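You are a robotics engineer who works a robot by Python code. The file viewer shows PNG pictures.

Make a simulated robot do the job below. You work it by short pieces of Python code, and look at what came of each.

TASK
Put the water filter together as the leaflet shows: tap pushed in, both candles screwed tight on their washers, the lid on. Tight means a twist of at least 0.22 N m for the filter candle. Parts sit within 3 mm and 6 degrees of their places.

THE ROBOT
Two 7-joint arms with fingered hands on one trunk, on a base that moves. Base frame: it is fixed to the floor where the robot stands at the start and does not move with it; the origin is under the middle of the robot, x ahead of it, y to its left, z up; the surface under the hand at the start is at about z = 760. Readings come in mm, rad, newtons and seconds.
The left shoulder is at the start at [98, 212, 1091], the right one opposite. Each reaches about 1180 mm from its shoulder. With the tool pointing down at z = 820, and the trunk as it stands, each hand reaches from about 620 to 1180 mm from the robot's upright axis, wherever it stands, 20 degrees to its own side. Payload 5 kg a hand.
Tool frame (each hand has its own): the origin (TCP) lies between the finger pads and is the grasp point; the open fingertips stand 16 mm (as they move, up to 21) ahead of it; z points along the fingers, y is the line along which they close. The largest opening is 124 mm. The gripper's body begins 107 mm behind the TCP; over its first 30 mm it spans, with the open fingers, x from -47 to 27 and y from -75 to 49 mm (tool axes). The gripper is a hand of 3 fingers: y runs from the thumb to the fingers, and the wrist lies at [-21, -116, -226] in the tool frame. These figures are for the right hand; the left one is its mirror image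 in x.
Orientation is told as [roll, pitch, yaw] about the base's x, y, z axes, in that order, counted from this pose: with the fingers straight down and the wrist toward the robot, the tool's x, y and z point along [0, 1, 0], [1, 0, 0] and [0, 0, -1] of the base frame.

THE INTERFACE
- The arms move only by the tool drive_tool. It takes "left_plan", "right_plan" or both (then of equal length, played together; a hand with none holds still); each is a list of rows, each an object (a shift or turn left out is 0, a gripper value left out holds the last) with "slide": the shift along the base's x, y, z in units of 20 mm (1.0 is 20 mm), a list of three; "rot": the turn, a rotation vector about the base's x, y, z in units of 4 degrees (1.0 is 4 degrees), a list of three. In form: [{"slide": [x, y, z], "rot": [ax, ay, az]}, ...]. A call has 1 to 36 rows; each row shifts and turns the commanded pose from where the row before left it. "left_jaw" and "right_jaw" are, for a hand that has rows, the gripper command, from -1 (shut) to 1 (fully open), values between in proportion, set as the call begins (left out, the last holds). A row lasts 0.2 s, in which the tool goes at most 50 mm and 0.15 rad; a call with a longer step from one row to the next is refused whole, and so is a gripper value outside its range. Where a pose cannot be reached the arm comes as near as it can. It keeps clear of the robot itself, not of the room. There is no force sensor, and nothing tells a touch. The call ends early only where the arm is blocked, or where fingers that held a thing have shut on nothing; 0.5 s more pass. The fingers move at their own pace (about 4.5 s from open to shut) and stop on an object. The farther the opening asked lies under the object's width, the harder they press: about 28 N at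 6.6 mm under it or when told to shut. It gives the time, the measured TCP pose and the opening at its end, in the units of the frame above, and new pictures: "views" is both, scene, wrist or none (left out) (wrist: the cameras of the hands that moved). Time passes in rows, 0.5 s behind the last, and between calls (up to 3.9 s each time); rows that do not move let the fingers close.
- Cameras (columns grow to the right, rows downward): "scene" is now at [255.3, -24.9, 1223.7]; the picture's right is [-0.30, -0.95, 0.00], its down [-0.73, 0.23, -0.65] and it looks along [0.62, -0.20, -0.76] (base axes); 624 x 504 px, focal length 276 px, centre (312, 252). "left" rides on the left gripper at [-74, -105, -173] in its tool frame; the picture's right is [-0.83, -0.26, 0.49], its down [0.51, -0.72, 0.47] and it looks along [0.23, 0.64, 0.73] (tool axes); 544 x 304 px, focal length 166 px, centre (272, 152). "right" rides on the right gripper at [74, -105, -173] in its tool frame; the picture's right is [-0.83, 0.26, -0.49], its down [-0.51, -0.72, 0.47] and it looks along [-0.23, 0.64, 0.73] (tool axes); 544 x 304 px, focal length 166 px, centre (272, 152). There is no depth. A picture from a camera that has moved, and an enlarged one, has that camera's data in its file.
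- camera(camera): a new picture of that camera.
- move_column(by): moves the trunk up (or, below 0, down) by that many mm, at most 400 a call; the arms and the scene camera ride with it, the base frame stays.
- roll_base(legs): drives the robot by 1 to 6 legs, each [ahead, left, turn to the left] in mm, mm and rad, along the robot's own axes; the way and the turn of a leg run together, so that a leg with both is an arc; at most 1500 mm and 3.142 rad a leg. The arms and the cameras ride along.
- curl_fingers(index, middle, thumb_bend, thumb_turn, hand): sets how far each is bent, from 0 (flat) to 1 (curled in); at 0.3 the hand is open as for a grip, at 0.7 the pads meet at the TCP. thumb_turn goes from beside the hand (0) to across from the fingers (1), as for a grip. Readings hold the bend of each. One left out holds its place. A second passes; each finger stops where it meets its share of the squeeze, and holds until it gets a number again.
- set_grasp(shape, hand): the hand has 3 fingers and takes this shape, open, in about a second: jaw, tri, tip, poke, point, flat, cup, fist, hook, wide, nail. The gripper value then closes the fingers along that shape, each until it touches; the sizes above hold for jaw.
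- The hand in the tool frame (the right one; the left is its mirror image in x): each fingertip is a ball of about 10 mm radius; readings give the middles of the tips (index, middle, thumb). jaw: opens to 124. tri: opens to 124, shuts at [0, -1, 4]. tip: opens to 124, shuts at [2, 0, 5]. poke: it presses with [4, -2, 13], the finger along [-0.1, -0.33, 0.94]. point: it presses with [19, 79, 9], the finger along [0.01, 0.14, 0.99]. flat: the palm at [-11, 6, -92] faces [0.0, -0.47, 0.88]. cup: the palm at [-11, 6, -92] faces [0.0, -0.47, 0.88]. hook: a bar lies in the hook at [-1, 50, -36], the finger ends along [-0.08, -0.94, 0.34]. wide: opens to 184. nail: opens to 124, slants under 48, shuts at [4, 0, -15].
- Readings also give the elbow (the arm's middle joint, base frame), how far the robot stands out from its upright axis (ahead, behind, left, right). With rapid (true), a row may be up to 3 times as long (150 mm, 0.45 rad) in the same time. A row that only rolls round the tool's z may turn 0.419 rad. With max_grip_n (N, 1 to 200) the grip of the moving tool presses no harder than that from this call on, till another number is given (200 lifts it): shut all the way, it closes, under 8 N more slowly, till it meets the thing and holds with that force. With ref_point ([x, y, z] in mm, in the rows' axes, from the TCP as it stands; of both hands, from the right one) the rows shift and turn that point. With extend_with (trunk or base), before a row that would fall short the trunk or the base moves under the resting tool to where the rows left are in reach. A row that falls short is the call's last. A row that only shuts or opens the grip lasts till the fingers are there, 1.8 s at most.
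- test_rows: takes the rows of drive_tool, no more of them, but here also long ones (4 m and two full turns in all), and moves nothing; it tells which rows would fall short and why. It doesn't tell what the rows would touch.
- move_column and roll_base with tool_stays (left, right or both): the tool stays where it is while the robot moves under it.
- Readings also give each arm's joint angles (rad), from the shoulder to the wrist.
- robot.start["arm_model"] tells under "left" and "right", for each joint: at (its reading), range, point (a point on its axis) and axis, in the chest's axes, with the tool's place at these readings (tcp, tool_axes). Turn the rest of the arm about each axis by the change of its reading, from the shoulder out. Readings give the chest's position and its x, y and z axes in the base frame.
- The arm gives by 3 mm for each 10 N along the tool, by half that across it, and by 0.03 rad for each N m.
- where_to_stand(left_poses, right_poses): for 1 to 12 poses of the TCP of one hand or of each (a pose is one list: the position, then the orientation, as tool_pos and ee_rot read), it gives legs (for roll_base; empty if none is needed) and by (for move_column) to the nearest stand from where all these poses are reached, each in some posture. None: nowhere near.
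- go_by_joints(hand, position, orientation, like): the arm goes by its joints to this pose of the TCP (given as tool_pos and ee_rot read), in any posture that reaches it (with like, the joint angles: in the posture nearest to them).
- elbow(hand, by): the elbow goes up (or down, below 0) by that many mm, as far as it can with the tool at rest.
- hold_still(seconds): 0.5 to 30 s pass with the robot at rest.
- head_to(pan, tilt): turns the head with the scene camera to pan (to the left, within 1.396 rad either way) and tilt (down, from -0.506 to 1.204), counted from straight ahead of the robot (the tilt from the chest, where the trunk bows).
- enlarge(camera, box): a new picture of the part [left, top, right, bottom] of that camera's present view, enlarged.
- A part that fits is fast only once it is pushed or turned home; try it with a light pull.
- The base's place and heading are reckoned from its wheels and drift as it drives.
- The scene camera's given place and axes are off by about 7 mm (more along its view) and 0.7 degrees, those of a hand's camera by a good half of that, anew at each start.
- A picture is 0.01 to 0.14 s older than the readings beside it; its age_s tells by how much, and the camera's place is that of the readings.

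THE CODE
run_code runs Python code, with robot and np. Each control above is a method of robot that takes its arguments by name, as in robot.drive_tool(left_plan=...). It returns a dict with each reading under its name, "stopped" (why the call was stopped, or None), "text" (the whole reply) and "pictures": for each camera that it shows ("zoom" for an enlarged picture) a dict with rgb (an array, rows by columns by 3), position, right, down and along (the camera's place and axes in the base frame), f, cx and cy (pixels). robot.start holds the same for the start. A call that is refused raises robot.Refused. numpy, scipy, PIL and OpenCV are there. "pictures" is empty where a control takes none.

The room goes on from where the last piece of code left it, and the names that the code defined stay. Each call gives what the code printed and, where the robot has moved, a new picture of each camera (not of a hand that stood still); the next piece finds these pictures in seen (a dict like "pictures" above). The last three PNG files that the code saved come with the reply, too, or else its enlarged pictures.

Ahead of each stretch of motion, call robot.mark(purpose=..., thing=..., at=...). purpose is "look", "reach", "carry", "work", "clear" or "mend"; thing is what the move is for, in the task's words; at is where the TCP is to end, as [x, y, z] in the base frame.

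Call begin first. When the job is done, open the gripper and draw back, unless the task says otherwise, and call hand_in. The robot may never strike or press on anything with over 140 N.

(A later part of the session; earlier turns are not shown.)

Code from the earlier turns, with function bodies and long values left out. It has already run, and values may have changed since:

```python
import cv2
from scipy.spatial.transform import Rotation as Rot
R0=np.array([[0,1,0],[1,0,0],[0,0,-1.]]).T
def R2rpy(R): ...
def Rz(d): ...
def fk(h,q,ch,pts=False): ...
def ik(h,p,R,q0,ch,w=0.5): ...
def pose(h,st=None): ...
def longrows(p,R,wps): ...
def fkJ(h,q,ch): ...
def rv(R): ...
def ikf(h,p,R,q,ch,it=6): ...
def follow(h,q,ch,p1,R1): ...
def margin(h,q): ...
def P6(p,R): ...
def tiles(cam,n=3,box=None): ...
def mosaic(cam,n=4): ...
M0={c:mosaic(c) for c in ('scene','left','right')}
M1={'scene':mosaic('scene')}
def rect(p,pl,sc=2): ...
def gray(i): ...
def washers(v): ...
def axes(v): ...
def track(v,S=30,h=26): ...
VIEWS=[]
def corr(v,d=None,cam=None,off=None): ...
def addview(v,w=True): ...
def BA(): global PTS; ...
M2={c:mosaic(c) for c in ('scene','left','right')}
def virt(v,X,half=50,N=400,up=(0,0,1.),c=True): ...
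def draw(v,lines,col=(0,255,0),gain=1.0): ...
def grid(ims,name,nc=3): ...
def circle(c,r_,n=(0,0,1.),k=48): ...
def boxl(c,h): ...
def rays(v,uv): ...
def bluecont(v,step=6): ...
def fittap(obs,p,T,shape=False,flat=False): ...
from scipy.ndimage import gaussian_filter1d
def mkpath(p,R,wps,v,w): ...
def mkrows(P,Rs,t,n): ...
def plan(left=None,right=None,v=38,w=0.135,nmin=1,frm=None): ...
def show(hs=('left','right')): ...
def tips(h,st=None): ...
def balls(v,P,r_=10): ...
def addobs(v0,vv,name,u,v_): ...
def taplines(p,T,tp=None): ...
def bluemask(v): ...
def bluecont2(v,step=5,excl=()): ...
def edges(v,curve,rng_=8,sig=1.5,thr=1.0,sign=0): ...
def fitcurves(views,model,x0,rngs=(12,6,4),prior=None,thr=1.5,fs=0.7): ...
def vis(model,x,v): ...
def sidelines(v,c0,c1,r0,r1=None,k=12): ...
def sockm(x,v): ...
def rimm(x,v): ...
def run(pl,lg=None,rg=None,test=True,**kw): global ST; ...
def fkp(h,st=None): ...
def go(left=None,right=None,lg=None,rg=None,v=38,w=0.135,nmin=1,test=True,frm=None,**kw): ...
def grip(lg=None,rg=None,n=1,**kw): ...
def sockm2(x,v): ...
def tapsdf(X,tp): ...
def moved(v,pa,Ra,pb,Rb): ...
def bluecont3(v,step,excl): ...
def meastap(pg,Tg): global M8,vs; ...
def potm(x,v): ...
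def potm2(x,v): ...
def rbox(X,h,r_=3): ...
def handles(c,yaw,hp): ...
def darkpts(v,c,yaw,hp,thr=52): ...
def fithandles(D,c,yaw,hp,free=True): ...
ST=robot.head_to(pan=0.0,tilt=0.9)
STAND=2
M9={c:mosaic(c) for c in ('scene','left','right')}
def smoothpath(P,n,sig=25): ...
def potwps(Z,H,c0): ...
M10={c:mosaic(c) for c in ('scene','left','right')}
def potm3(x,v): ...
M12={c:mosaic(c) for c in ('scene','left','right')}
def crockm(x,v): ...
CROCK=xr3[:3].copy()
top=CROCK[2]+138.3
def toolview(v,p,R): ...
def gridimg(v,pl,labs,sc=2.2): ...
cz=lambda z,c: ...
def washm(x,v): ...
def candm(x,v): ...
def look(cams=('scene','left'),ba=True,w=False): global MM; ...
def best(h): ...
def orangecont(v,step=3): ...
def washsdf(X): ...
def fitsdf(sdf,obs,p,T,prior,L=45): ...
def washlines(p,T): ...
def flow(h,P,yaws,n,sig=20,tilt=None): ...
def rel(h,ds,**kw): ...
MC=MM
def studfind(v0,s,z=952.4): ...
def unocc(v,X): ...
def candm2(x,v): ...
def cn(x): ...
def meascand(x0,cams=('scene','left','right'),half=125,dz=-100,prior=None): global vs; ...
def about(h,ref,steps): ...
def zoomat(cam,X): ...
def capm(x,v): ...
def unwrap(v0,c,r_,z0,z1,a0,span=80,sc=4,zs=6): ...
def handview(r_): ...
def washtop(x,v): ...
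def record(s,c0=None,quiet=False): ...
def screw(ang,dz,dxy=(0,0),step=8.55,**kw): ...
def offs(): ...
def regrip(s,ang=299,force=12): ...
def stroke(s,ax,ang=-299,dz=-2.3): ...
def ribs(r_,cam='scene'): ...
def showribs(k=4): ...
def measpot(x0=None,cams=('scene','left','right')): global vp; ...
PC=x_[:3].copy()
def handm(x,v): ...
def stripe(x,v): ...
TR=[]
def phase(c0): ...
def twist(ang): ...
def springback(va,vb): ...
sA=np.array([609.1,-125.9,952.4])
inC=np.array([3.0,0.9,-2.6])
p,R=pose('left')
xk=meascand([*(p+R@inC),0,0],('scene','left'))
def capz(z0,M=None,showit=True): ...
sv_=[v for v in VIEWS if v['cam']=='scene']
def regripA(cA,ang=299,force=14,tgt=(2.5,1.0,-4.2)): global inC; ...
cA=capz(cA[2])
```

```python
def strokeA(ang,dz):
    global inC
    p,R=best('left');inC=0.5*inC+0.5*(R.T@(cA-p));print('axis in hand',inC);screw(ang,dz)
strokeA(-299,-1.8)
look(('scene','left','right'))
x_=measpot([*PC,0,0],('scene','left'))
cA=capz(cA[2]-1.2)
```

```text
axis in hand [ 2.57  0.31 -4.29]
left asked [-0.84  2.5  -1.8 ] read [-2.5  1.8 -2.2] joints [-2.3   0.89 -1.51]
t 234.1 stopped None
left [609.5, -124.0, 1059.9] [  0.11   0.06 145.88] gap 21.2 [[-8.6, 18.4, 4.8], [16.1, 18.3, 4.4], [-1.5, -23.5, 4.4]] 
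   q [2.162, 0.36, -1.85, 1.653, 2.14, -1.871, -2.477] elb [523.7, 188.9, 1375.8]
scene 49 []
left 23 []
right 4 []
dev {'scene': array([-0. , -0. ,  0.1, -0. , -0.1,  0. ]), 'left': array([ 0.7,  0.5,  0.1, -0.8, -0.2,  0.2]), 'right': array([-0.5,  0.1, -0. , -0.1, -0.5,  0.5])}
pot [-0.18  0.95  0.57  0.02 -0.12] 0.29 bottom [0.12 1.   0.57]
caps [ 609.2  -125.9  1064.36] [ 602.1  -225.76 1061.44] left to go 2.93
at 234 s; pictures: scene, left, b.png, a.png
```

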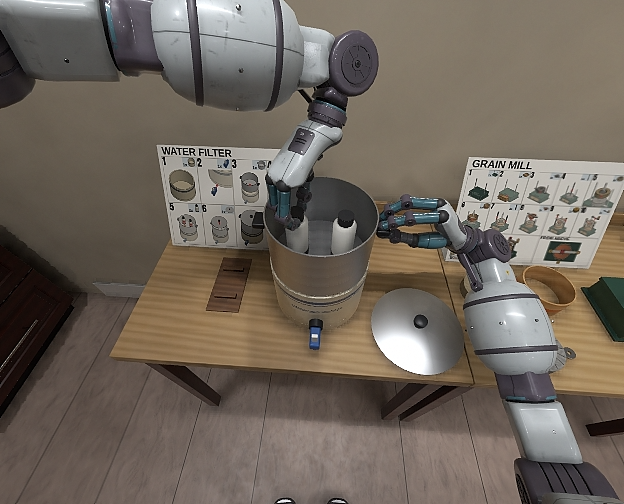

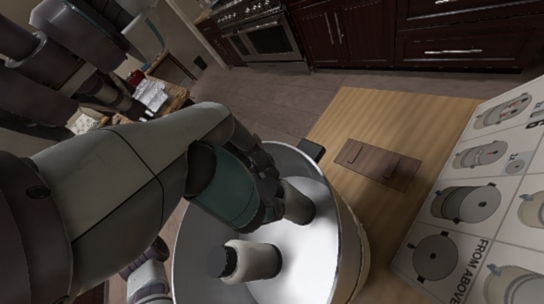

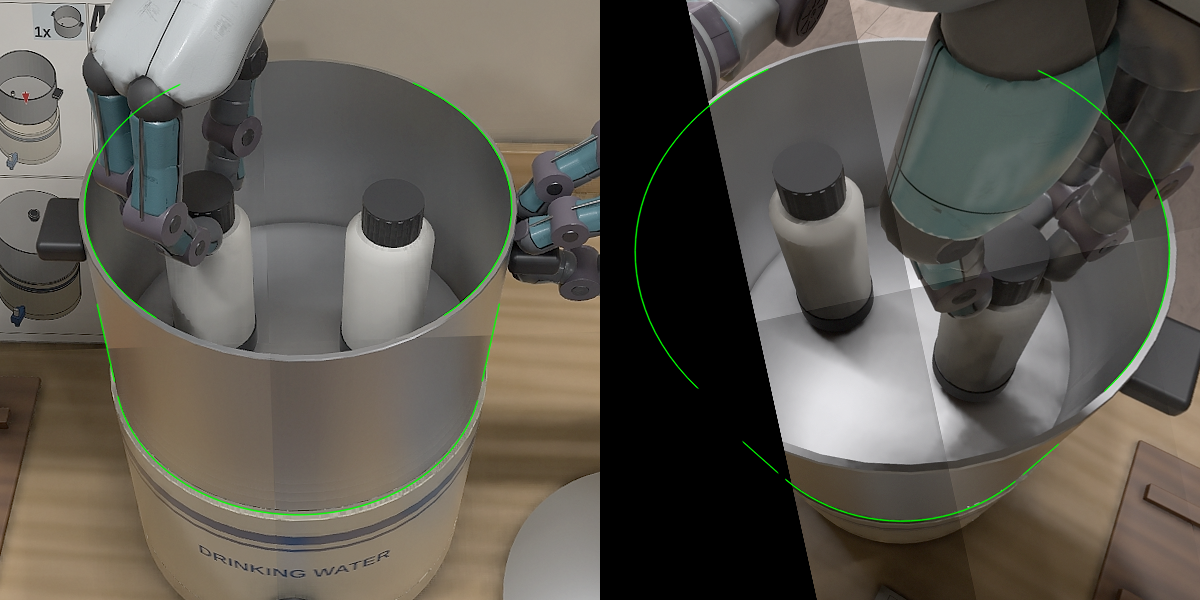

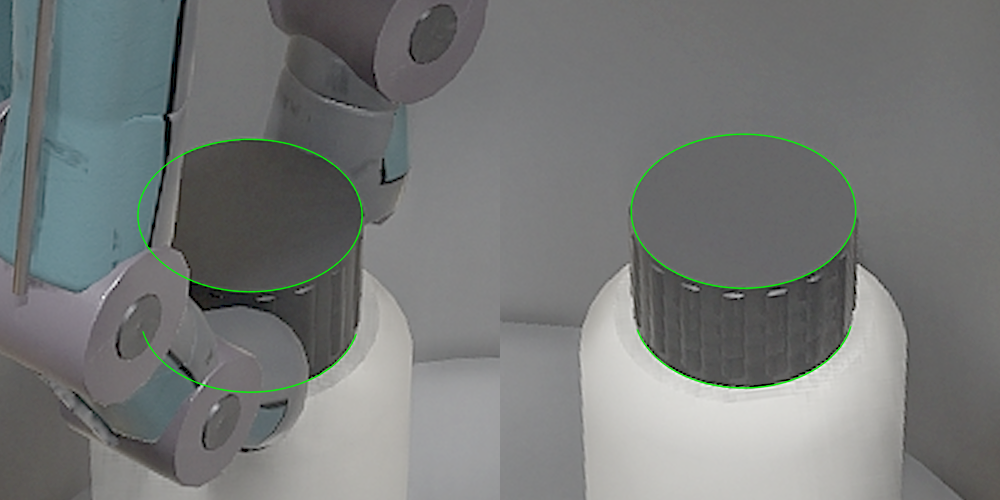

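```python
cA=np.array([608.6,-125.9,1064.9])
regripA(cA)
strokeA(-299,-1.6)
look(('scene','left'))
x_=measpot([*PC,0,0],('scene','left'))
xk=meascand([608.6,-125.9,1063.6,0,0],('scene','left'));xb=meascand([602,-225.8,1061.3,0,0],('scene','left'))
cA=capz(cA[2]-1.2)
```

```text
left asked [0 0 0] read [ 1.2 -1.5 -2.4] joints [ 1.05 -0.03 -2.08]
t 236.3 stopped None
left [610.7, -125.5, 1057.5] [ -0.46   0.11 145.99] gap 36.4 [[-8.3, 28.7, 5.1], [16.4, 28.5, 5.5], [0.6, -29.5, 3.9]] 
   q [2.162, 0.358, -1.854, 1.653, 2.135, -1.868, -2.471] elb [522.1, 190.0, 1374.7]
off [0.25 0.39 2.73]
left asked [ 0.32 -2.48  2.7 ] read [-0.5 -2.7  3. ] joints [ 0.33 -4.64  2.38]
t 243.9 stopped None
left [610.2, -128.2, 1060.5] [-0.06  0.11 85.2 ] gap 36.4 [[-8.3, 28.7, 5.1], [16.4, 28.5, 5.5], [0.6, -29.5, 3.9]] 
   q [2.423, 0.258, -2.093, 1.915, 1.78, -1.71, 2.958] elb [498.2, 146.0, 1482.5]
off [0.49 1.31 0.02]
left asked [0.29 0.78 0.01] read [ 1.7  0.9 -0.1] joints [ 0.41  1.78 -0.42]
t 245.5 stopped None
left [611.9, -127.3, 1060.4] [ 0.06  0.   84.97] gap 22.1 [[-9.3, 20.0, 5.4], [14.7, 20.6, 5.6], [-1.0, -23.2, 3.2]] 
   q [2.421, 0.258, -2.094, 1.915, 1.778, -1.712, 2.955] elb [498.2, 146.0, 1482.5]
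axis in hand [ 2.79  0.96 -4.33]
left asked [-0.34  2.97 -1.6 ] read [-0.2  3.2 -1.8] joints [-0.61  4.08 -1.93]
t 253.2 stopped None
left [611.7, -124.1, 1058.6] [  0.69   0.   145.88] gap 21.5 [[-9.8, 18.8, 5.7], [15.9, 19.1, 4.5], [-1.0, -22.8, 3.8]] 
   q [2.199, 0.356, -1.892, 1.653, 2.168, -1.841, -2.505] elb [519.9, 187.5, 1384.0]
scene 49 []
left 20 []
dev {'scene': array([ 0.1,  0. ,  0. ,  0. , -0.1,  0. ]), 'left': array([ 0.1, -0.6,  0.4,  0.2,  0.2, -0.4])}
pot [-2.23  0.55  0.38 -0.1   1.23] 0.52 bottom [-5.18  0.32  0.42]
candle [ 607.75 -125.26 1064.44    0.17   -0.7 ] 0.37 in hand [ 3.24  2.62 -5.8 ] bottom [ 609.26 -124.9   941.85]
candle [ 602.55 -224.71 1062.4    -0.12    0.23] 0.26 in hand [ 88.46 -48.87  -2.74] bottom [ 602.07 -224.96  939.81]
caps [ 609.2  -125.03 1063.3 ] [ 602.1  -224.95 1062.72] left to go 0.58
at 253 s; pictures: scene, b.png, a.png
```

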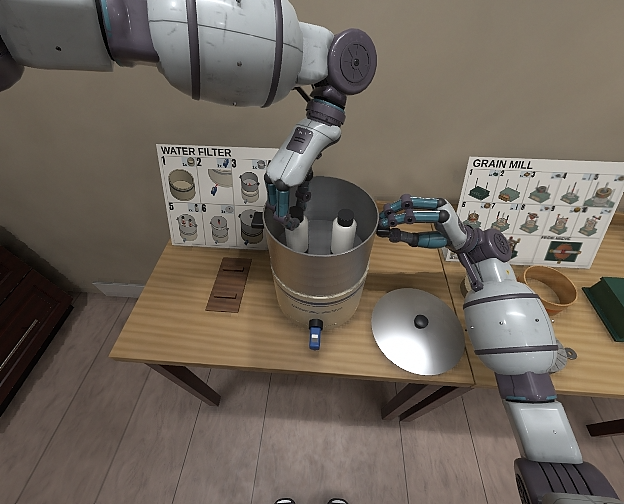

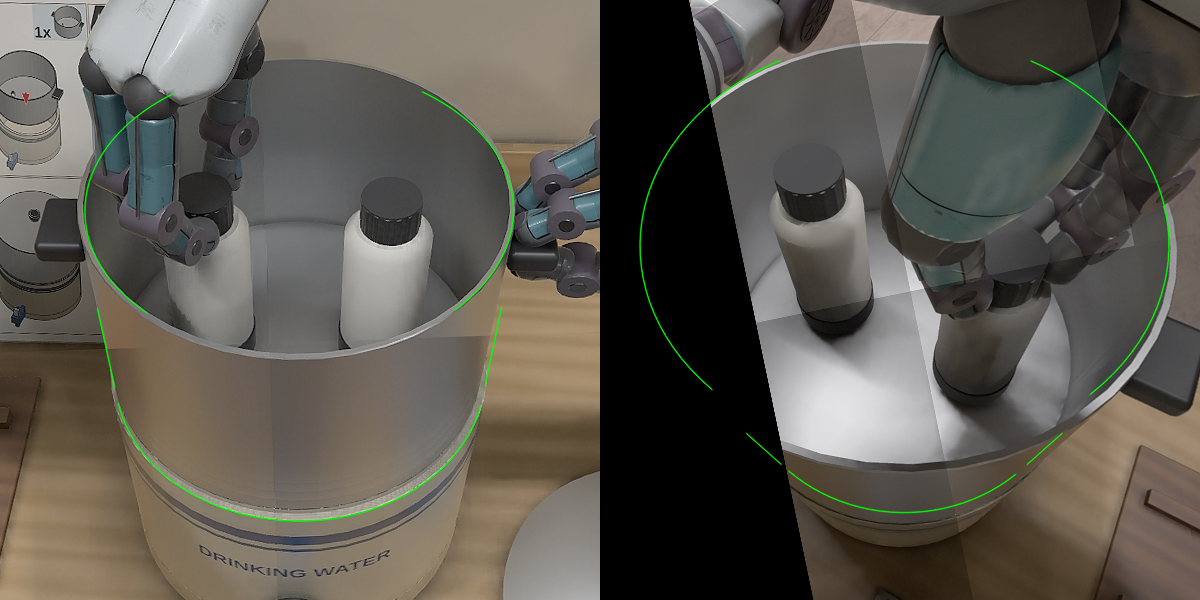

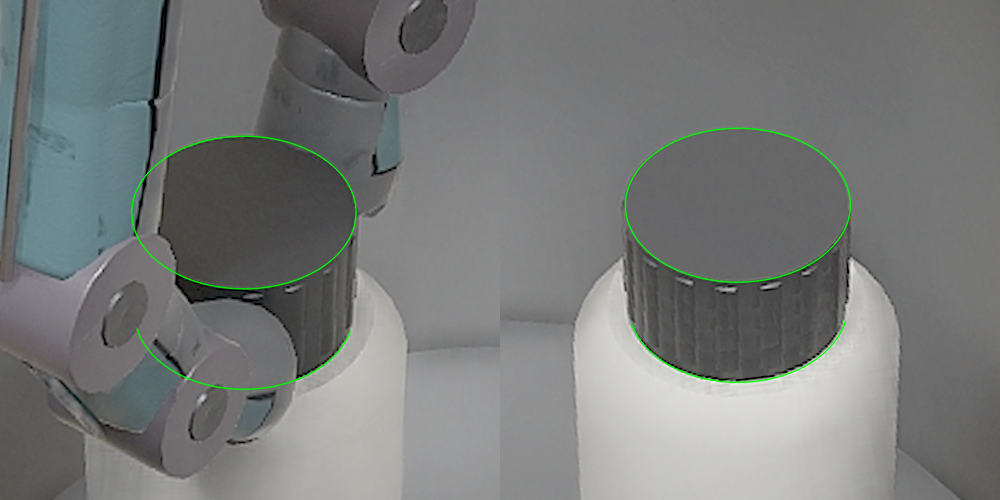

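```python
cA=np.array([608.6,-125.3,1063.7])
regripA(cA,force=200,tgt=(1.0,0.8,-4.0))
def yaws(): return np.degrees([ST['left_ee_rot'][2],R2rpy(fkp('left')[1])[2]])
Y0=yaws();TURN=0
def lag(): return np.round((yaws()-Y0-TURN+180)%360-180,2)
p,R=best('left');inC=0.5*inC+0.5*(R.T@(cA-p));print(inC)
screw(-170,-1.0,(0,-0.6));TURN-=170;print('lag',lag())
def phase(c0,a0=186):
    z=zoomat('scene',c0-[0,0,14]);zl=zoomat('left',c0-[0,0,14]);v=virt(z,c0-[0,0,8],36,500)
    x,e,n=fitcurves([v],capm,c0,rngs=(14,6,4),thr=.5,prior=[0,0,100])
    r_=dict(st=ST,zs={'scene':z,'left':zl},cap=x,yaw=np.degrees(ST['left_ee_rot'][2]))
    im=unwrap(z,x,16.3,-0.6,-2.4,a0,50,4,8).mean(2).max(0);im=im-gaussian_filter1d(im,40);a=np.radians(a0+np.arange(-50,50,.25));w=np.hanning(len(a))
    F=(im*w*np.exp(16j*a)).sum();r_['ph']=np.degrees(np.angle(F))/16;r_['v']=v;TR.append(r_)
    print('cap',x,'rib phase',round(r_['ph'],1),'amp',round(abs(F)),'lag',lag())
    grid([draw(t['v'],[],gain=2) for t in TR[-3:]]+[cv2.resize(draw(handview(t),[],gain=2.2),(500,500)) for t in TR[-3:]],'a.png',len(TR[-3:]));return x
TR=[];cA=phase(np.array([608.6,-125.6,1062.8]))
```

```text
left asked [0 0 0] read [-2.4 -0.7  2.5] joints [-0.82 -1.76  1.29]
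t 255.1 stopped None
left [609.3, -124.8, 1061.1] [  0.4    0.11 145.93] gap 37.2 [[-8.8, 28.8, 4.9], [16.3, 28.1, 5.4], [-0.4, -29.6, 3.4]] 
   q [2.201, 0.354, -1.892, 1.653, 2.169, -1.841, -2.499] elb [522.4, 185.8, 1384.1]
off [ 0.25 -0.27 -0.76]
left asked [-0.11 -1.43 -0.76] read [ 2.3 -0.7 -2.2] joints [ 1.43 -0.74  0.6 ]
t 262.8 stopped None
left [611.6, -125.5, 1058.9] [ 0.    0.11 85.03] gap 37.7 [[-8.8, 28.8, 4.9], [16.2, 29.1, 4.2], [-0.4, -29.6, 3.4]] 
   q [2.407, 0.271, -2.079, 1.918, 1.765, -1.726, 2.958] elb [501.5, 151.1, 1476.1]
off [-1.9  -0.8   0.05]
left asked [-1.14 -0.48  0.03] read [-1.3  0.3  0.1] joints [-1.18 -0.67  0.44]
t 263.8 stopped None
left [610.3, -125.2, 1059.0] [-0.06  0.06 84.8 ] gap 25.5 [[-8.8, 22.1, 5.4], [16.5, 19.5, 4.4], [0.2, -25.1, 3.8]] 
   q [2.407, 0.271, -2.077, 1.92, 1.766, -1.726, 2.958] elb [499.7, 153.3, 1480.6]
[ 1.3   0.46 -3.89]
left asked [-2.6   0.34 -1.  ] read [-2.4  0.9 -0.5] joints [-2.01  0.29 -1.85]
t 268.5 stopped None
left [607.9, -124.3, 1058.5] [ -0.11  -0.4  -85.14] gap 21.4 [[-8.0, 20.6, 5.1], [16.3, 18.8, 4.3], [-2.2, -21.7, 3.4]] 
   q [2.271, 0.796, -1.96, 2.016, 1.993, -0.73, -0.487] elb [415.1, 373.2, 1384.0]
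lag [ 0.06 -0.04]
cap [ 608.3  -125.46 1062.8 ] rib phase -1.4 amp 4345 lag [ 0.06 -0.04]
at 268 s; pictures: scene, left, a.png
```

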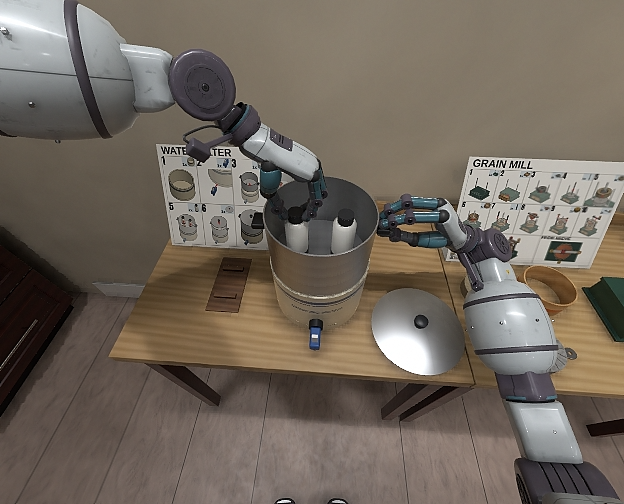

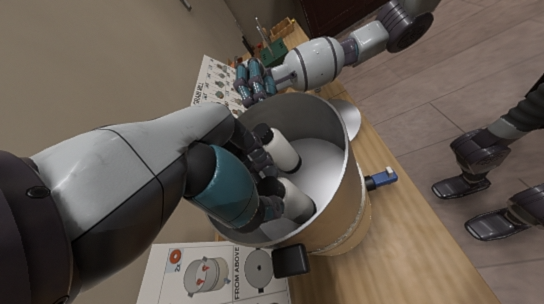

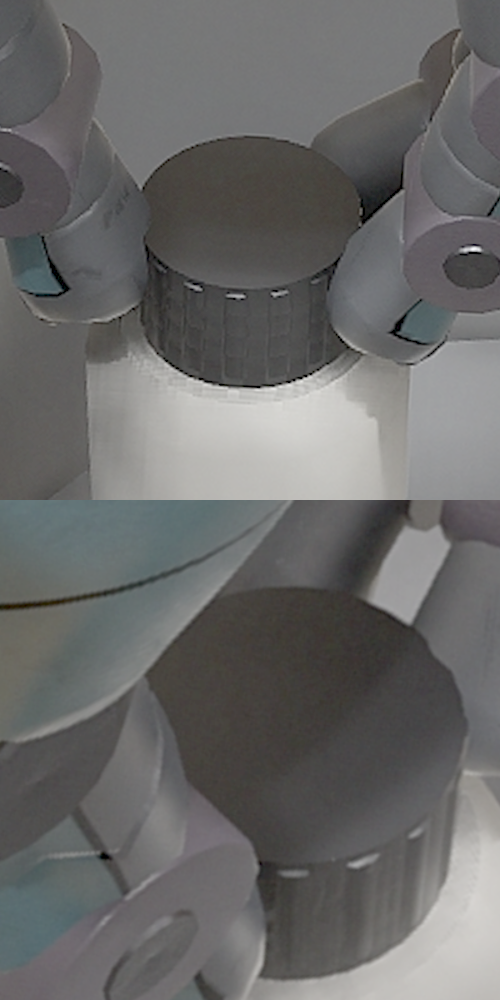

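```python
def twist2(ang,dz=0):
    global TURN
    p,R=pose('left');n=max(2,int(np.ceil(abs(ang)/7.6)))
    run(about('left',p+R@inC,[([0,0,dz*(k+1)/n],ang*(k+1)/n) for k in range(n)]));TURN+=ang
for k in range(6):
    ph0=TR[-1]['ph'];twist2(-22.5,-0.1);phase(cA)
    dph=(TR[-1]['ph']-ph0+11.25)%22.5-11.25
    if lag().mean()>0.3 or ST['left_fingertips'][2][0]<-4 or (abs(dph)>4 and k<2): break
print(k,TURN)
```

```text
left asked [ 0.23  0.49 -0.1 ] read [ 0.3  0.  -0.1] joints [-0.19  0.6  -0.67]
t 269.4 stopped None
left [608.2, -124.3, 1058.4] [  -0.23   -0.46 -107.89] gap 21.0 [[-8.0, 20.6, 5.1], [16.3, 18.8, 4.3], [-2.2, -21.7, 3.4]] 
   q [2.145, 0.75, -1.82, 1.888, 2.197, -0.983, -0.976] elb [440.0, 354.7, 1347.4]
cap [ 607.94 -125.48 1062.8 ] rib phase -1.3 amp 2102 lag [-0.19 -0.26]
left asked [ 0.4   0.37 -0.1 ] read [-0.4 -0.4  1.3] joints [ 0.59  1.15 -0.25]
t 270.5 stopped None
left [607.8, -124.7, 1059.7] [  -0.06   -0.46 -129.83] gap 21.0 [[-8.0, 20.6, 5.1], [16.3, 18.8, 4.3], [-2.4, -21.9, 2.2]] 
   q [2.098, 0.667, -1.765, 1.772, 2.292, -1.236, -1.332] elb [466.0, 324.0, 1336.0]
cap [ 607.65 -125.63 1062.8 ] rib phase 2.4 amp 1245 lag [0.37 0.24]
1 -215.0
at 270 s; pictures: scene, left, a.png
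```

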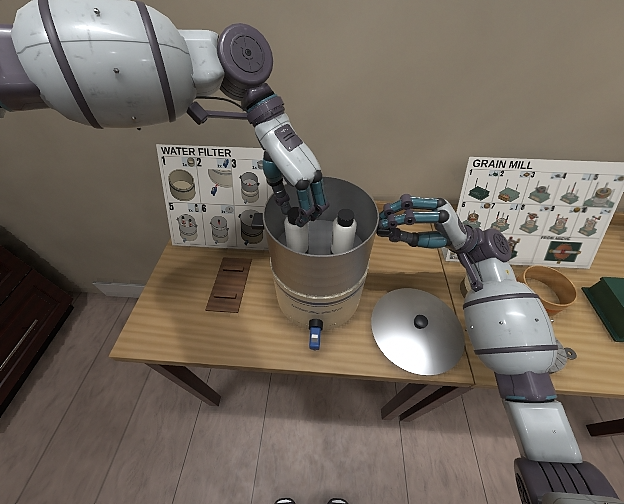

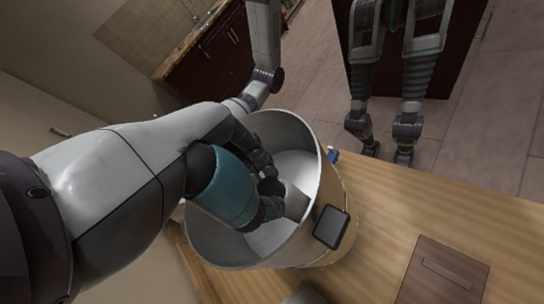

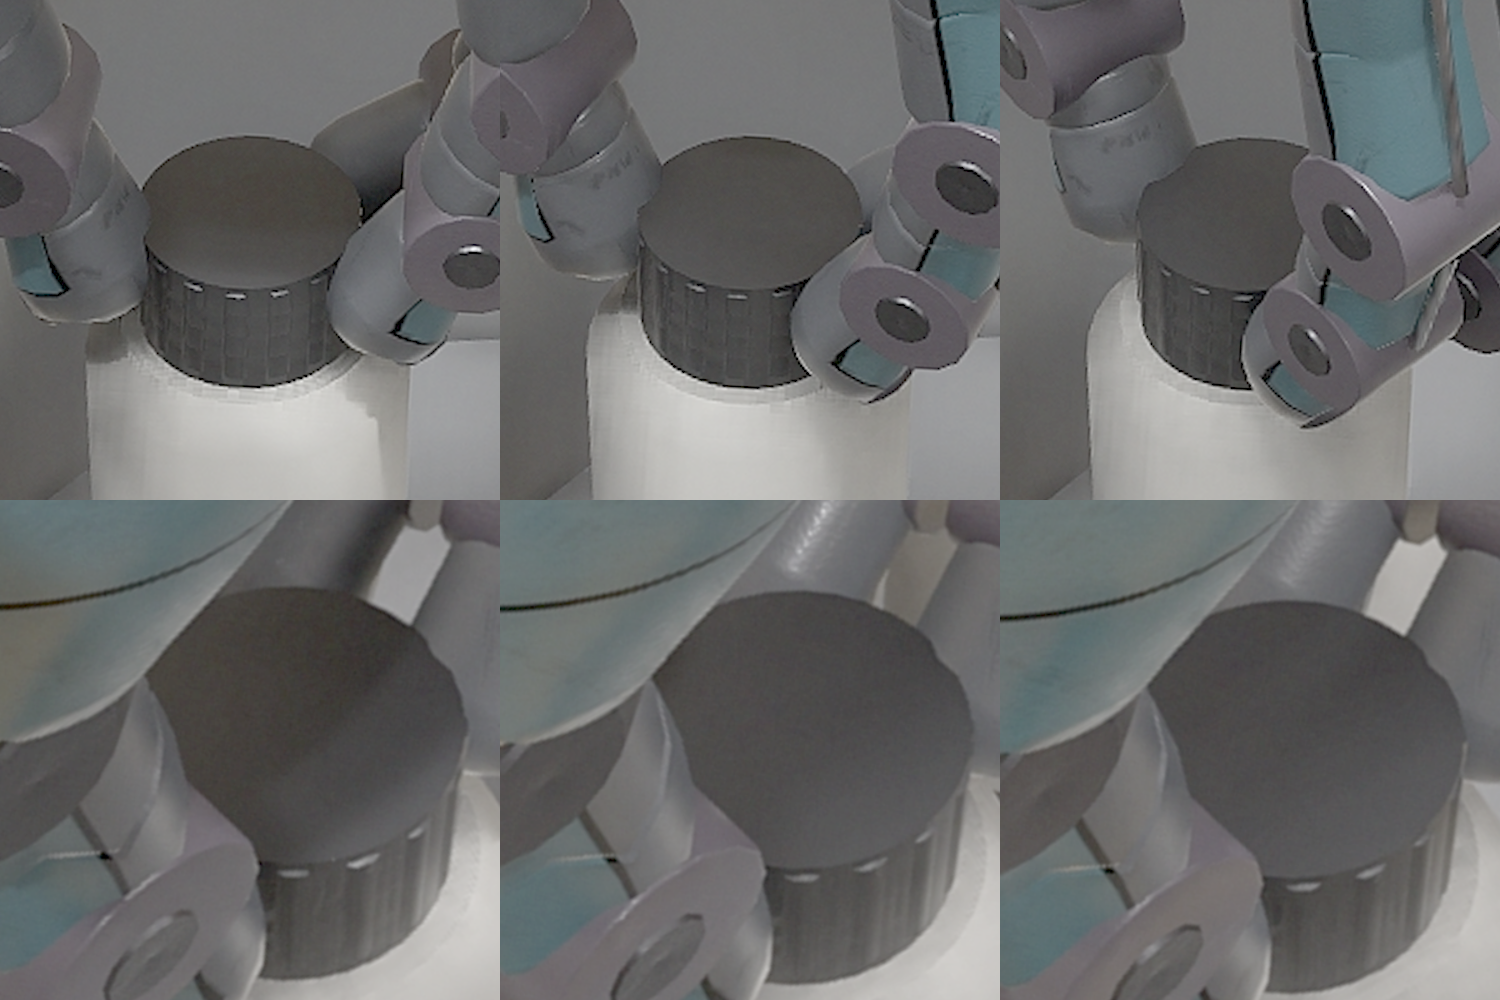

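```python
for k in range(2):
    twist2(-11);phase(cA)
    if lag().mean()>0.8 or ST['left_fingertips'][2][0]<-7: break
```

```text
left asked [0.24 0.12 0.  ] read [ 0.4 -0.4  0. ] joints [ 0.54 -0.87  0.  ]
t 271.3 stopped None
left [608.2, -125.1, 1059.7] [  -0.11    0.   -140.72] gap 21.4 [[-8.6, 20.9, 4.4], [15.5, 16.5, 3.7], [-3.1, -22.6, 2.2]] 
   q [2.089, 0.62, -1.754, 1.726, 2.307, -1.351, -1.482] elb [477.6, 302.4, 1335.0]
cap [ 607.42 -125.4  1062.8 ] rib phase -2.9 amp 449 lag [0.48 0.45]
left asked [0.26 0.07 0.  ] read [0.  0.4 0.1] joints [-1.27 -0.03  0.78]
t 272.1 stopped None
left [608.2, -124.7, 1059.8] [   0.11    0.   -151.38] gap 20.7 [[-8.6, 20.9, 4.4], [15.8, 18.2, 3.2], [-3.8, -22.4, 2.7]] 
   q [2.08, 0.576, -1.747, 1.688, 2.311, -1.459, -1.627] elb [488.8, 284.5, 1335.9]
cap [ 607.49 -125.28 1062.8 ] rib phase -5.2 amp 314 lag [0.83 0.74]
at 272 s; pictures: scene, left, a.png
```

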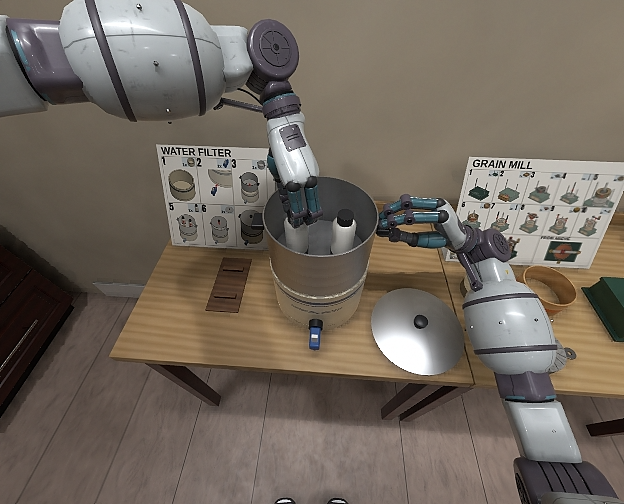

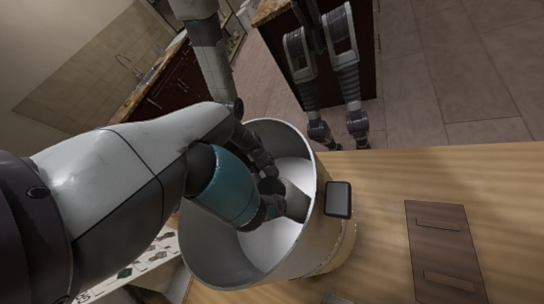

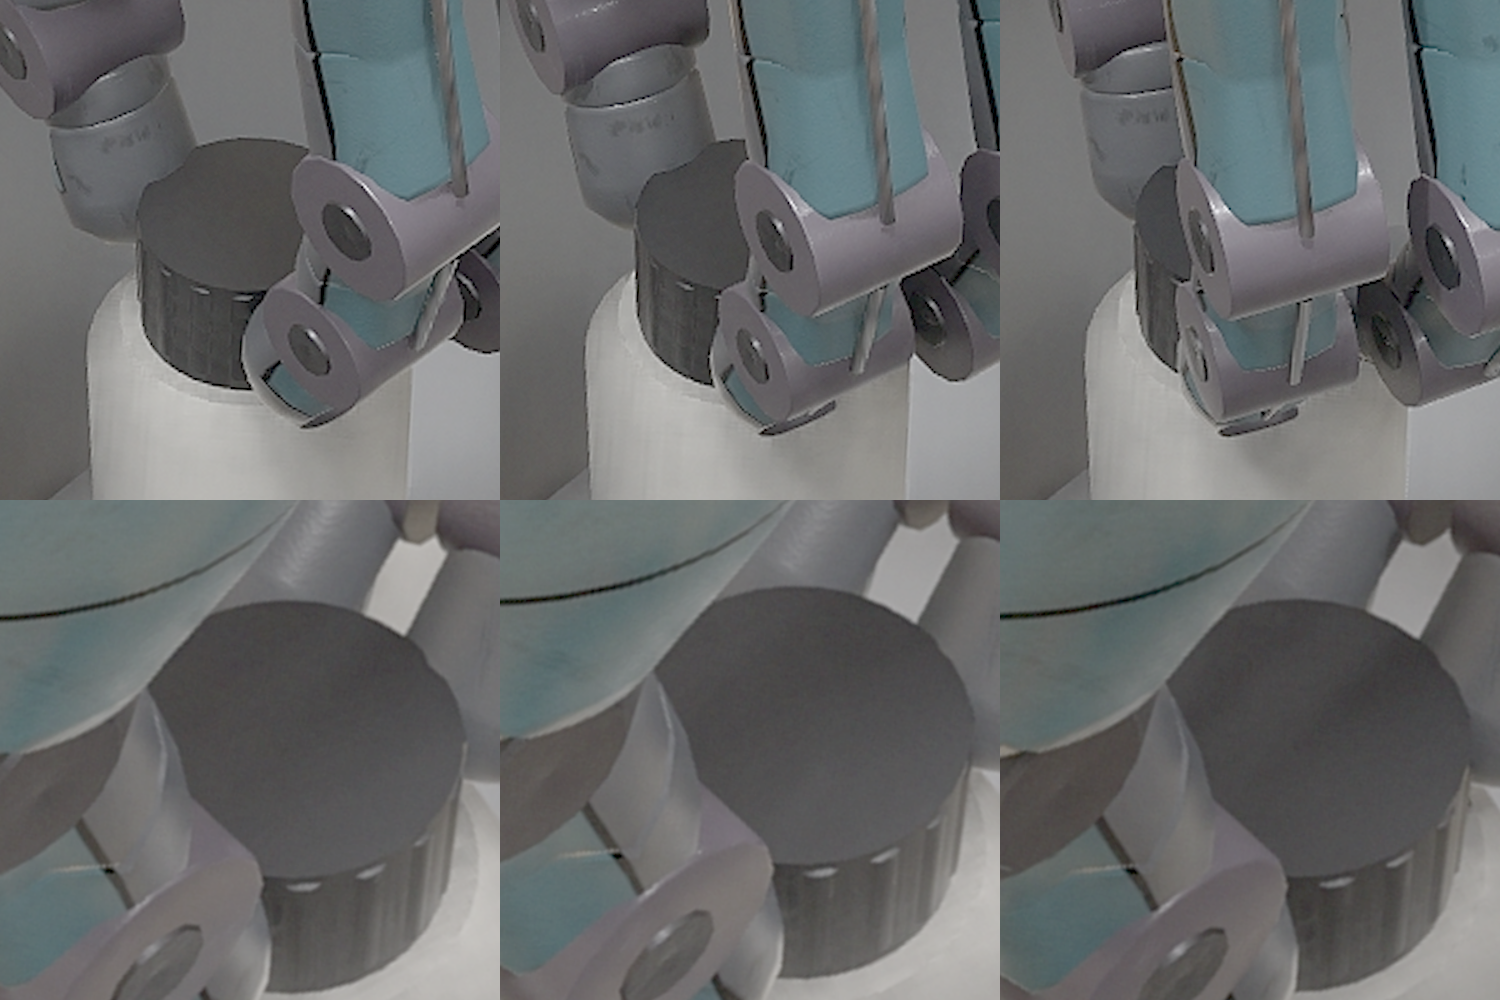

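```python
twist2(-5);phase(cA)
va=mosaic('left');va['stand']=STAND;y0=yaws()
robot.mark(purpose='clear',thing='filter candle',at=[560,60,1130])
grip(lg=40,n=2)
vb=mosaic('left');print('spring-back',yaws()-y0,springback(va,vb))
phase(cA)
LVs=[M0['scene'],M1['scene'],M9['scene'],M9['right'],M12['right'],M10['right'],MC['left'],M2['right']]
def lidm(x,v):
    c=np.array([x[0],x[1],x[2]]);o=circle(c,x[3],k=120);e=(v['position']-c)[:2];t=((o-c)[:,:2]@e)/np.linalg.norm(e)/x[3]
    return [(o,True)]
vl=[virt(v,[495,-420,780],135,450) for v in LVs]
bl=min([fitcurves(vl,lidm,[494,-421,z,113],rngs=(7,4,2)) for z in (768,772,776)],key=lambda a:a[1]);print(bl);xl=bl[0]
grid([draw(v,vis(lidm,xl,v)) for v in vl],'b.png',4)
vk=[virt(v,[xl[0],xl[1],800],35,400) for v in LVs]
grid([draw(v,[circle([xl[0],xl[1],z],r_) for z,r_ in ((808,16),(785,11))],gain=1.7) for v in vk],'c.png',4)
```

```text
left asked [0.12 0.01 0.  ] read [ 0.7  0.3 -0.9] joints [0.95 0.35 0.98]
t 272.8 stopped None
left [608.9, -124.4, 1058.9] [   0.      0.   -156.13] gap 20.7 [[-8.6, 20.9, 4.4], [15.8, 18.2, 3.2], [-4.9, -21.4, 2.9]] 
   q [2.075, 0.555, -1.738, 1.67, 2.304, -1.513, -1.684] elb [494.5, 276.9, 1334.8]
cap [ 605.8  -125.65 1062.8 ] rib phase -4.1 amp 1083 lag [1.07 1.  ]
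left asked [0 0 0] read [-0.2 -0.9  3.3] joints [1.25 0.32 1.68]
t 274.4 stopped None
left [608.7, -125.3, 1062.2] [  -0.17    0.11 -156.93] gap 40.8 [[-8.9, 29.6, 4.7], [16.1, 29.9, 4.4], [-0.1, -31.2, 3.5]] 
   q [2.077, 0.552, -1.738, 1.669, 2.302, -1.522, -1.691] elb [493.4, 272.1, 1331.6]
spring-back [-0.8  -0.76] (array([ 0.98, -0.8 ,  1.78,  0.12, -0.05, -0.74]), 46, np.float64(0.21660023437925702))
cap [ 607.34 -125.47 1062.8 ] rib phase -9.7 amp 44 lag [0.27 0.24]
(array([ 496.66, -425.2 ,  771.03,  115.  ]), 0.22, 869)
at 274 s; pictures: scene, left, a.png, b.png, c.png
```

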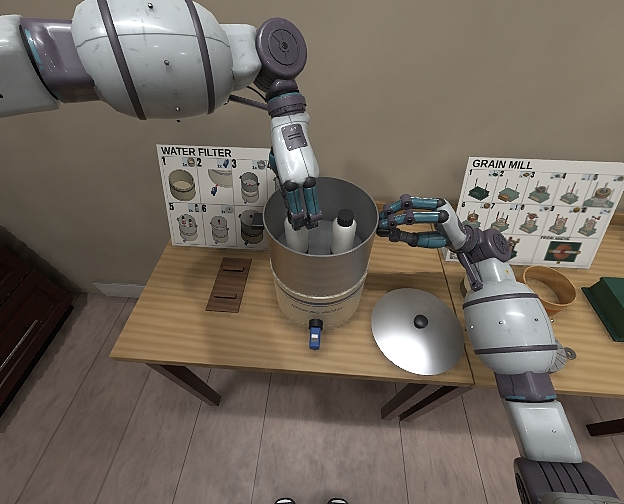

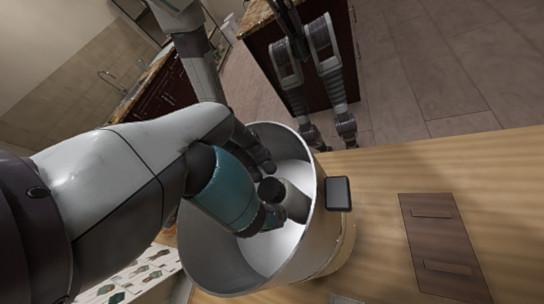

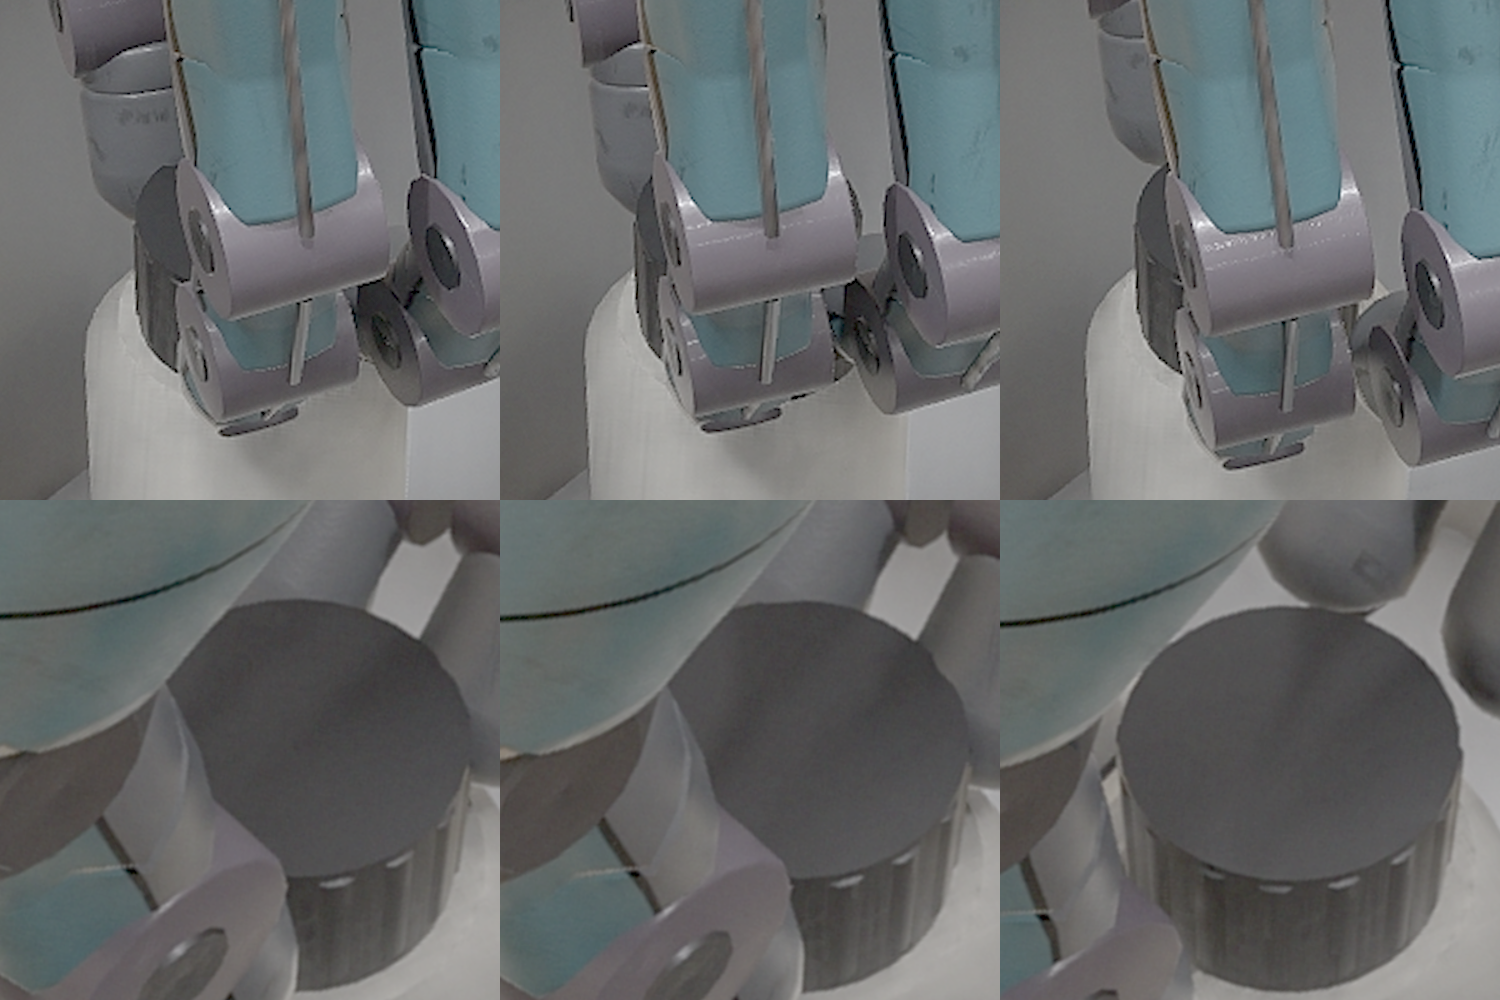

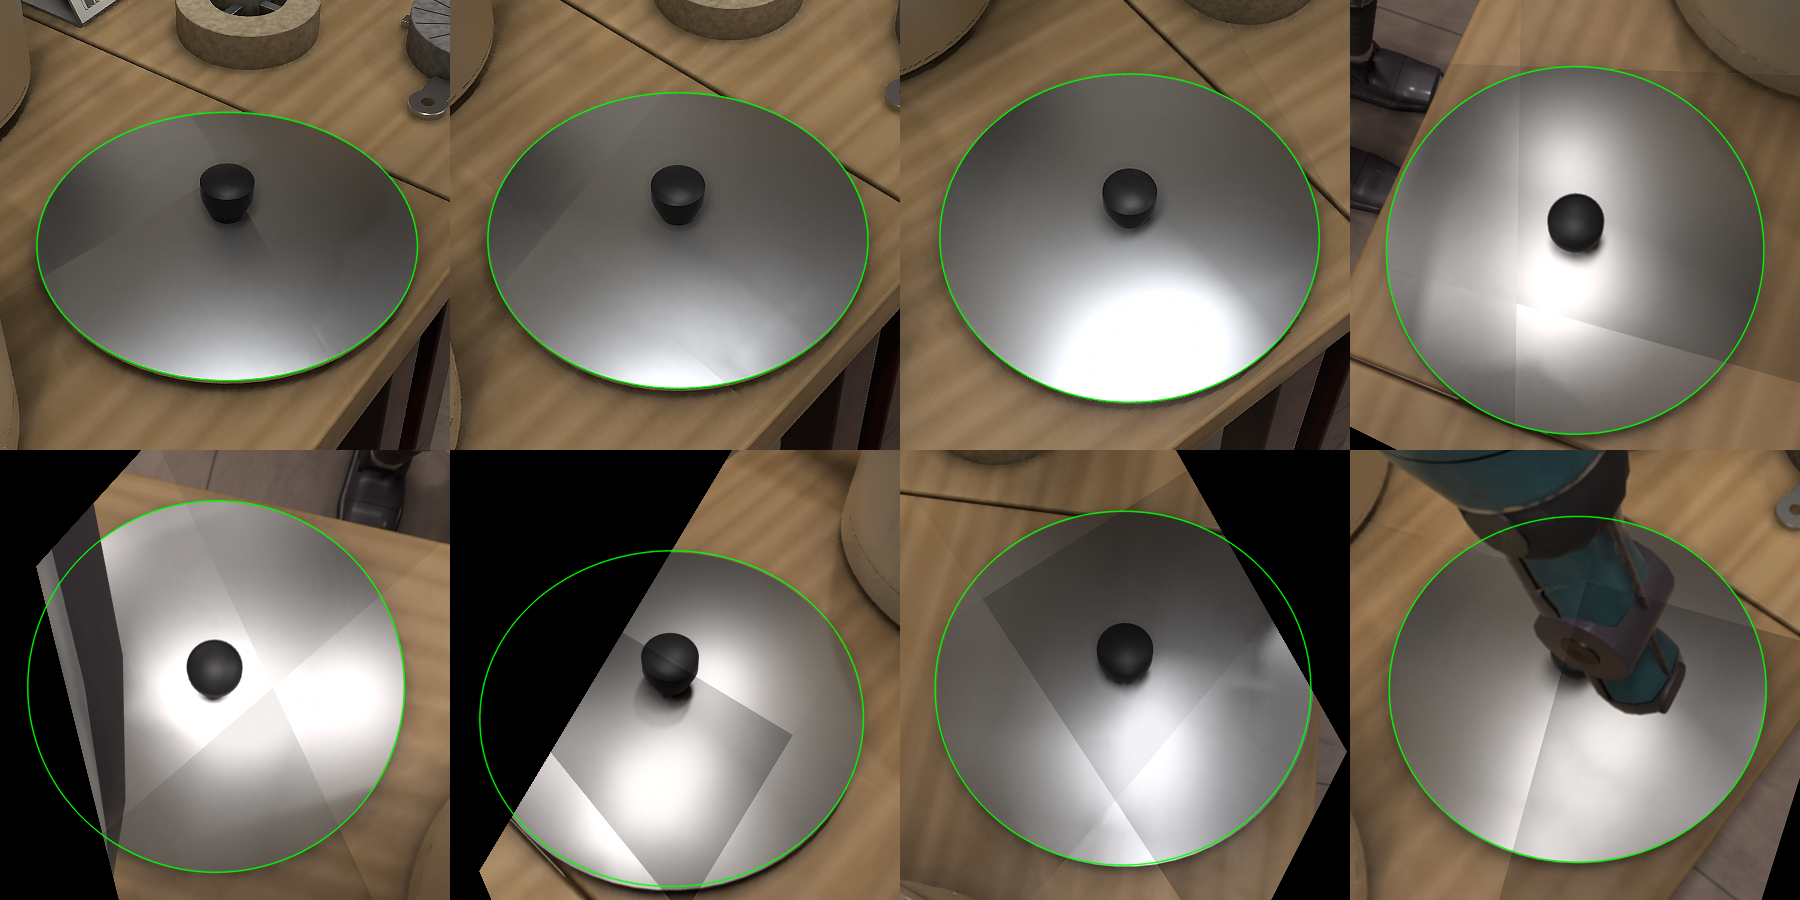

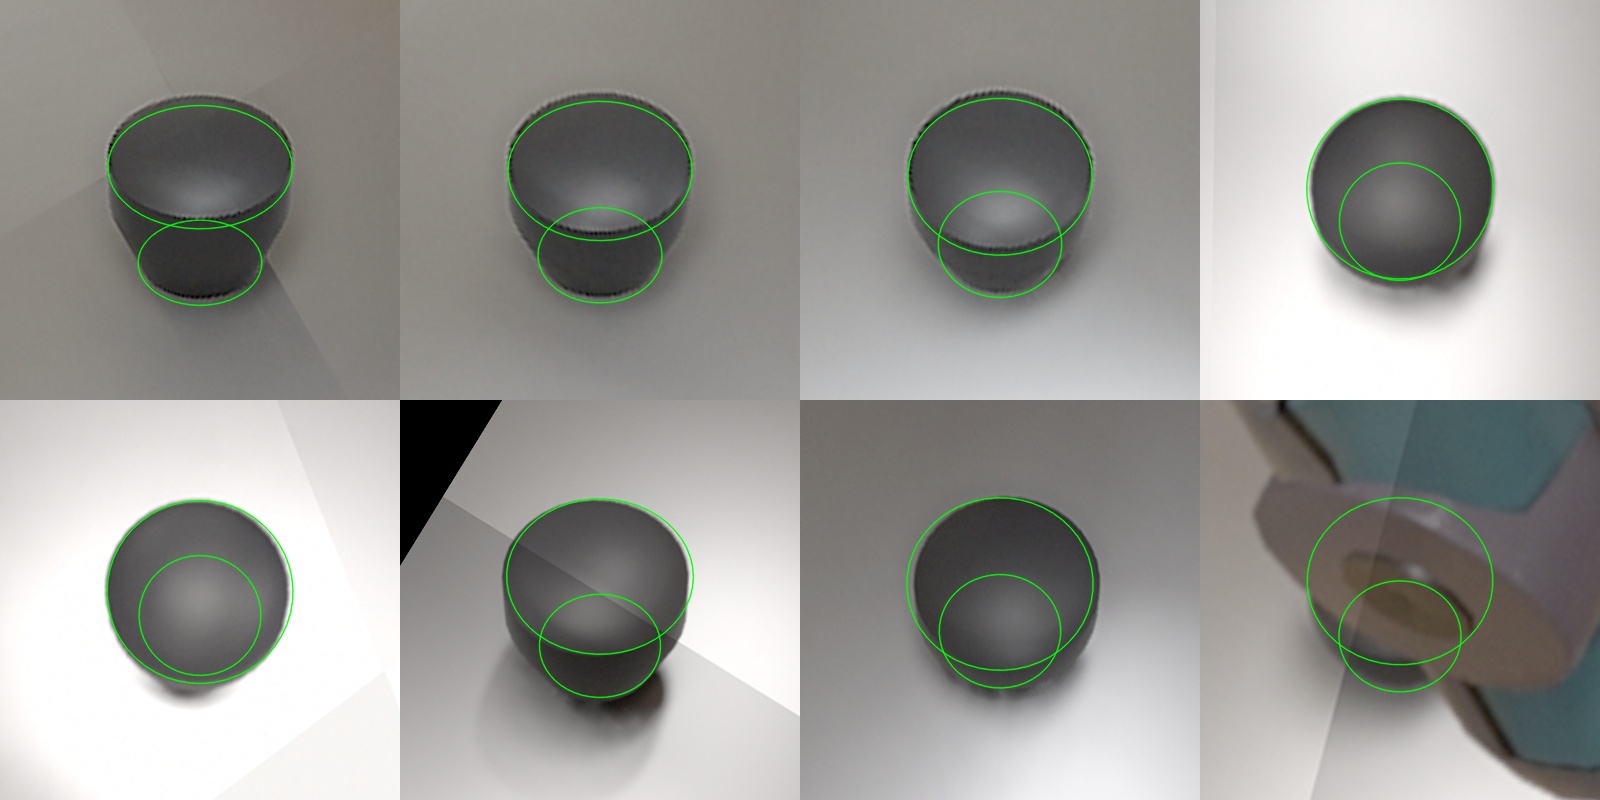

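```python
p,R=pose('left')
run(flow('left',[p+[0,0,62],[590,90,1135]],[-157,-157,-105],13,18))
look(('scene','left','right'))
x_=measpot([CROCK[0],CROCK[1]+1,top+0.5,0,0],('scene','left'))
for c_ in ('scene','left'):
    v=virt(MM[c_],CROCK+[0,0,30],200,800)
    a=fitcurves([v],stripe,[*CROCK[:2],912,902],rngs=(4,2,2),prior=[0,0,1,1])[0];b=fitcurves([v],potm3,[CROCK[0],CROCK[1]+1,top+0.5,0,0],rngs=(4,3,2),prior=[0,0,50,50,50])[0]
    print(c_,'crock',a,'pot',b,'diff',b[:2]-a[:2])
xa=meascand([607.5,-125.4,1061.5,0,0],('scene','left'));xb=meascand([602.5,-225.3,1061.5,0,0],('scene','left'))
d=xa[:3]-xb[:3];print('pot yaw',np.degrees(np.arctan2(d[1],d[0])),'mid',(xa[:3]+xb[:3])/2)
KN=np.array([496.9,-425.3,803.]);Rl_=Rz(75)@R0;gk=KN-Rl_@[-3,0.5,4.5]
p,R=pose('right')
print(robot.test_rows(right_plan=longrows(p,R,[(p-R[:,2]*45,R),(gk+[0,0,70],Rl_),(gk,Rl_),(gk+[0,0,345],Rl_),([605,-177,1152],Rl_),([605,-177,1105],Rl_),([560,-300,1180],Rl_)]))['text'])
```

```text
left asked [-19.32 214.72  73.14] read [-18.9 214.9  72.1] joints [-19.01 215.23  73.54]
t 277.5 stopped None
left [589.8, 89.6, 1134.3] [   0.     -0.06 -105.2 ] gap 40.6 [[-8.7, 29.8, 5.0], [16.1, 29.9, 4.4], [-0.1, -31.2, 3.5]] 
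   q [2.248, 1.136, -1.773, 1.904, 2.288, -1.295, -1.161] elb [293.8, 472.1, 1349.5]
scene 40 []
left 26 []
right 5 []
dev {'scene': array([-0. ,  0.1, -0. ,  0. , -0.1,  0. ]), 'left': array([-0.3, -0.2, -0.1,  0. ,  0.1,  0.3]), 'right': array([-0. ,  0.2,  0.2, -0.1, -0.2,  0.1])}
pot [ 0.3   1.59  0.7  -0.05 -0.12] 0.25 bottom [0.6  1.46 0.7 ]
scene crock [ 604.68 -175.94  912.12  902.22] pot [ 605.61 -175.17 1068.6    -0.     -0.11] diff [0.93 0.77]
left crock [ 604.17 -175.78  912.15  902.77] pot [ 605.38 -174.88 1068.6    -0.01   -0.  ] diff [1.21 0.89]
candle [ 611.05 -124.94 1059.57    0.1     0.19] 0.19 in hand [ 76.74 201.4   74.93] bottom [ 610.65 -124.73  936.97]
candle [ 598.77 -224.41 1065.68   -0.38   -2.25] 0.44 in hand [ 90.96 300.61  68.92] bottom [ 603.59 -225.21  943.18]
pot yaw 82.95902050438448 mid [ 604.91 -174.68 1062.63]
every row is in reach
right fingertips at the last pose, as now bent (base frame): [[557.0, -287.0, 1174.0], [577.0, -293.0, 1176.0], [556.0, -317.0, 1177.0]]
at 277 s; pictures: scene, left, b.png, a.png
```

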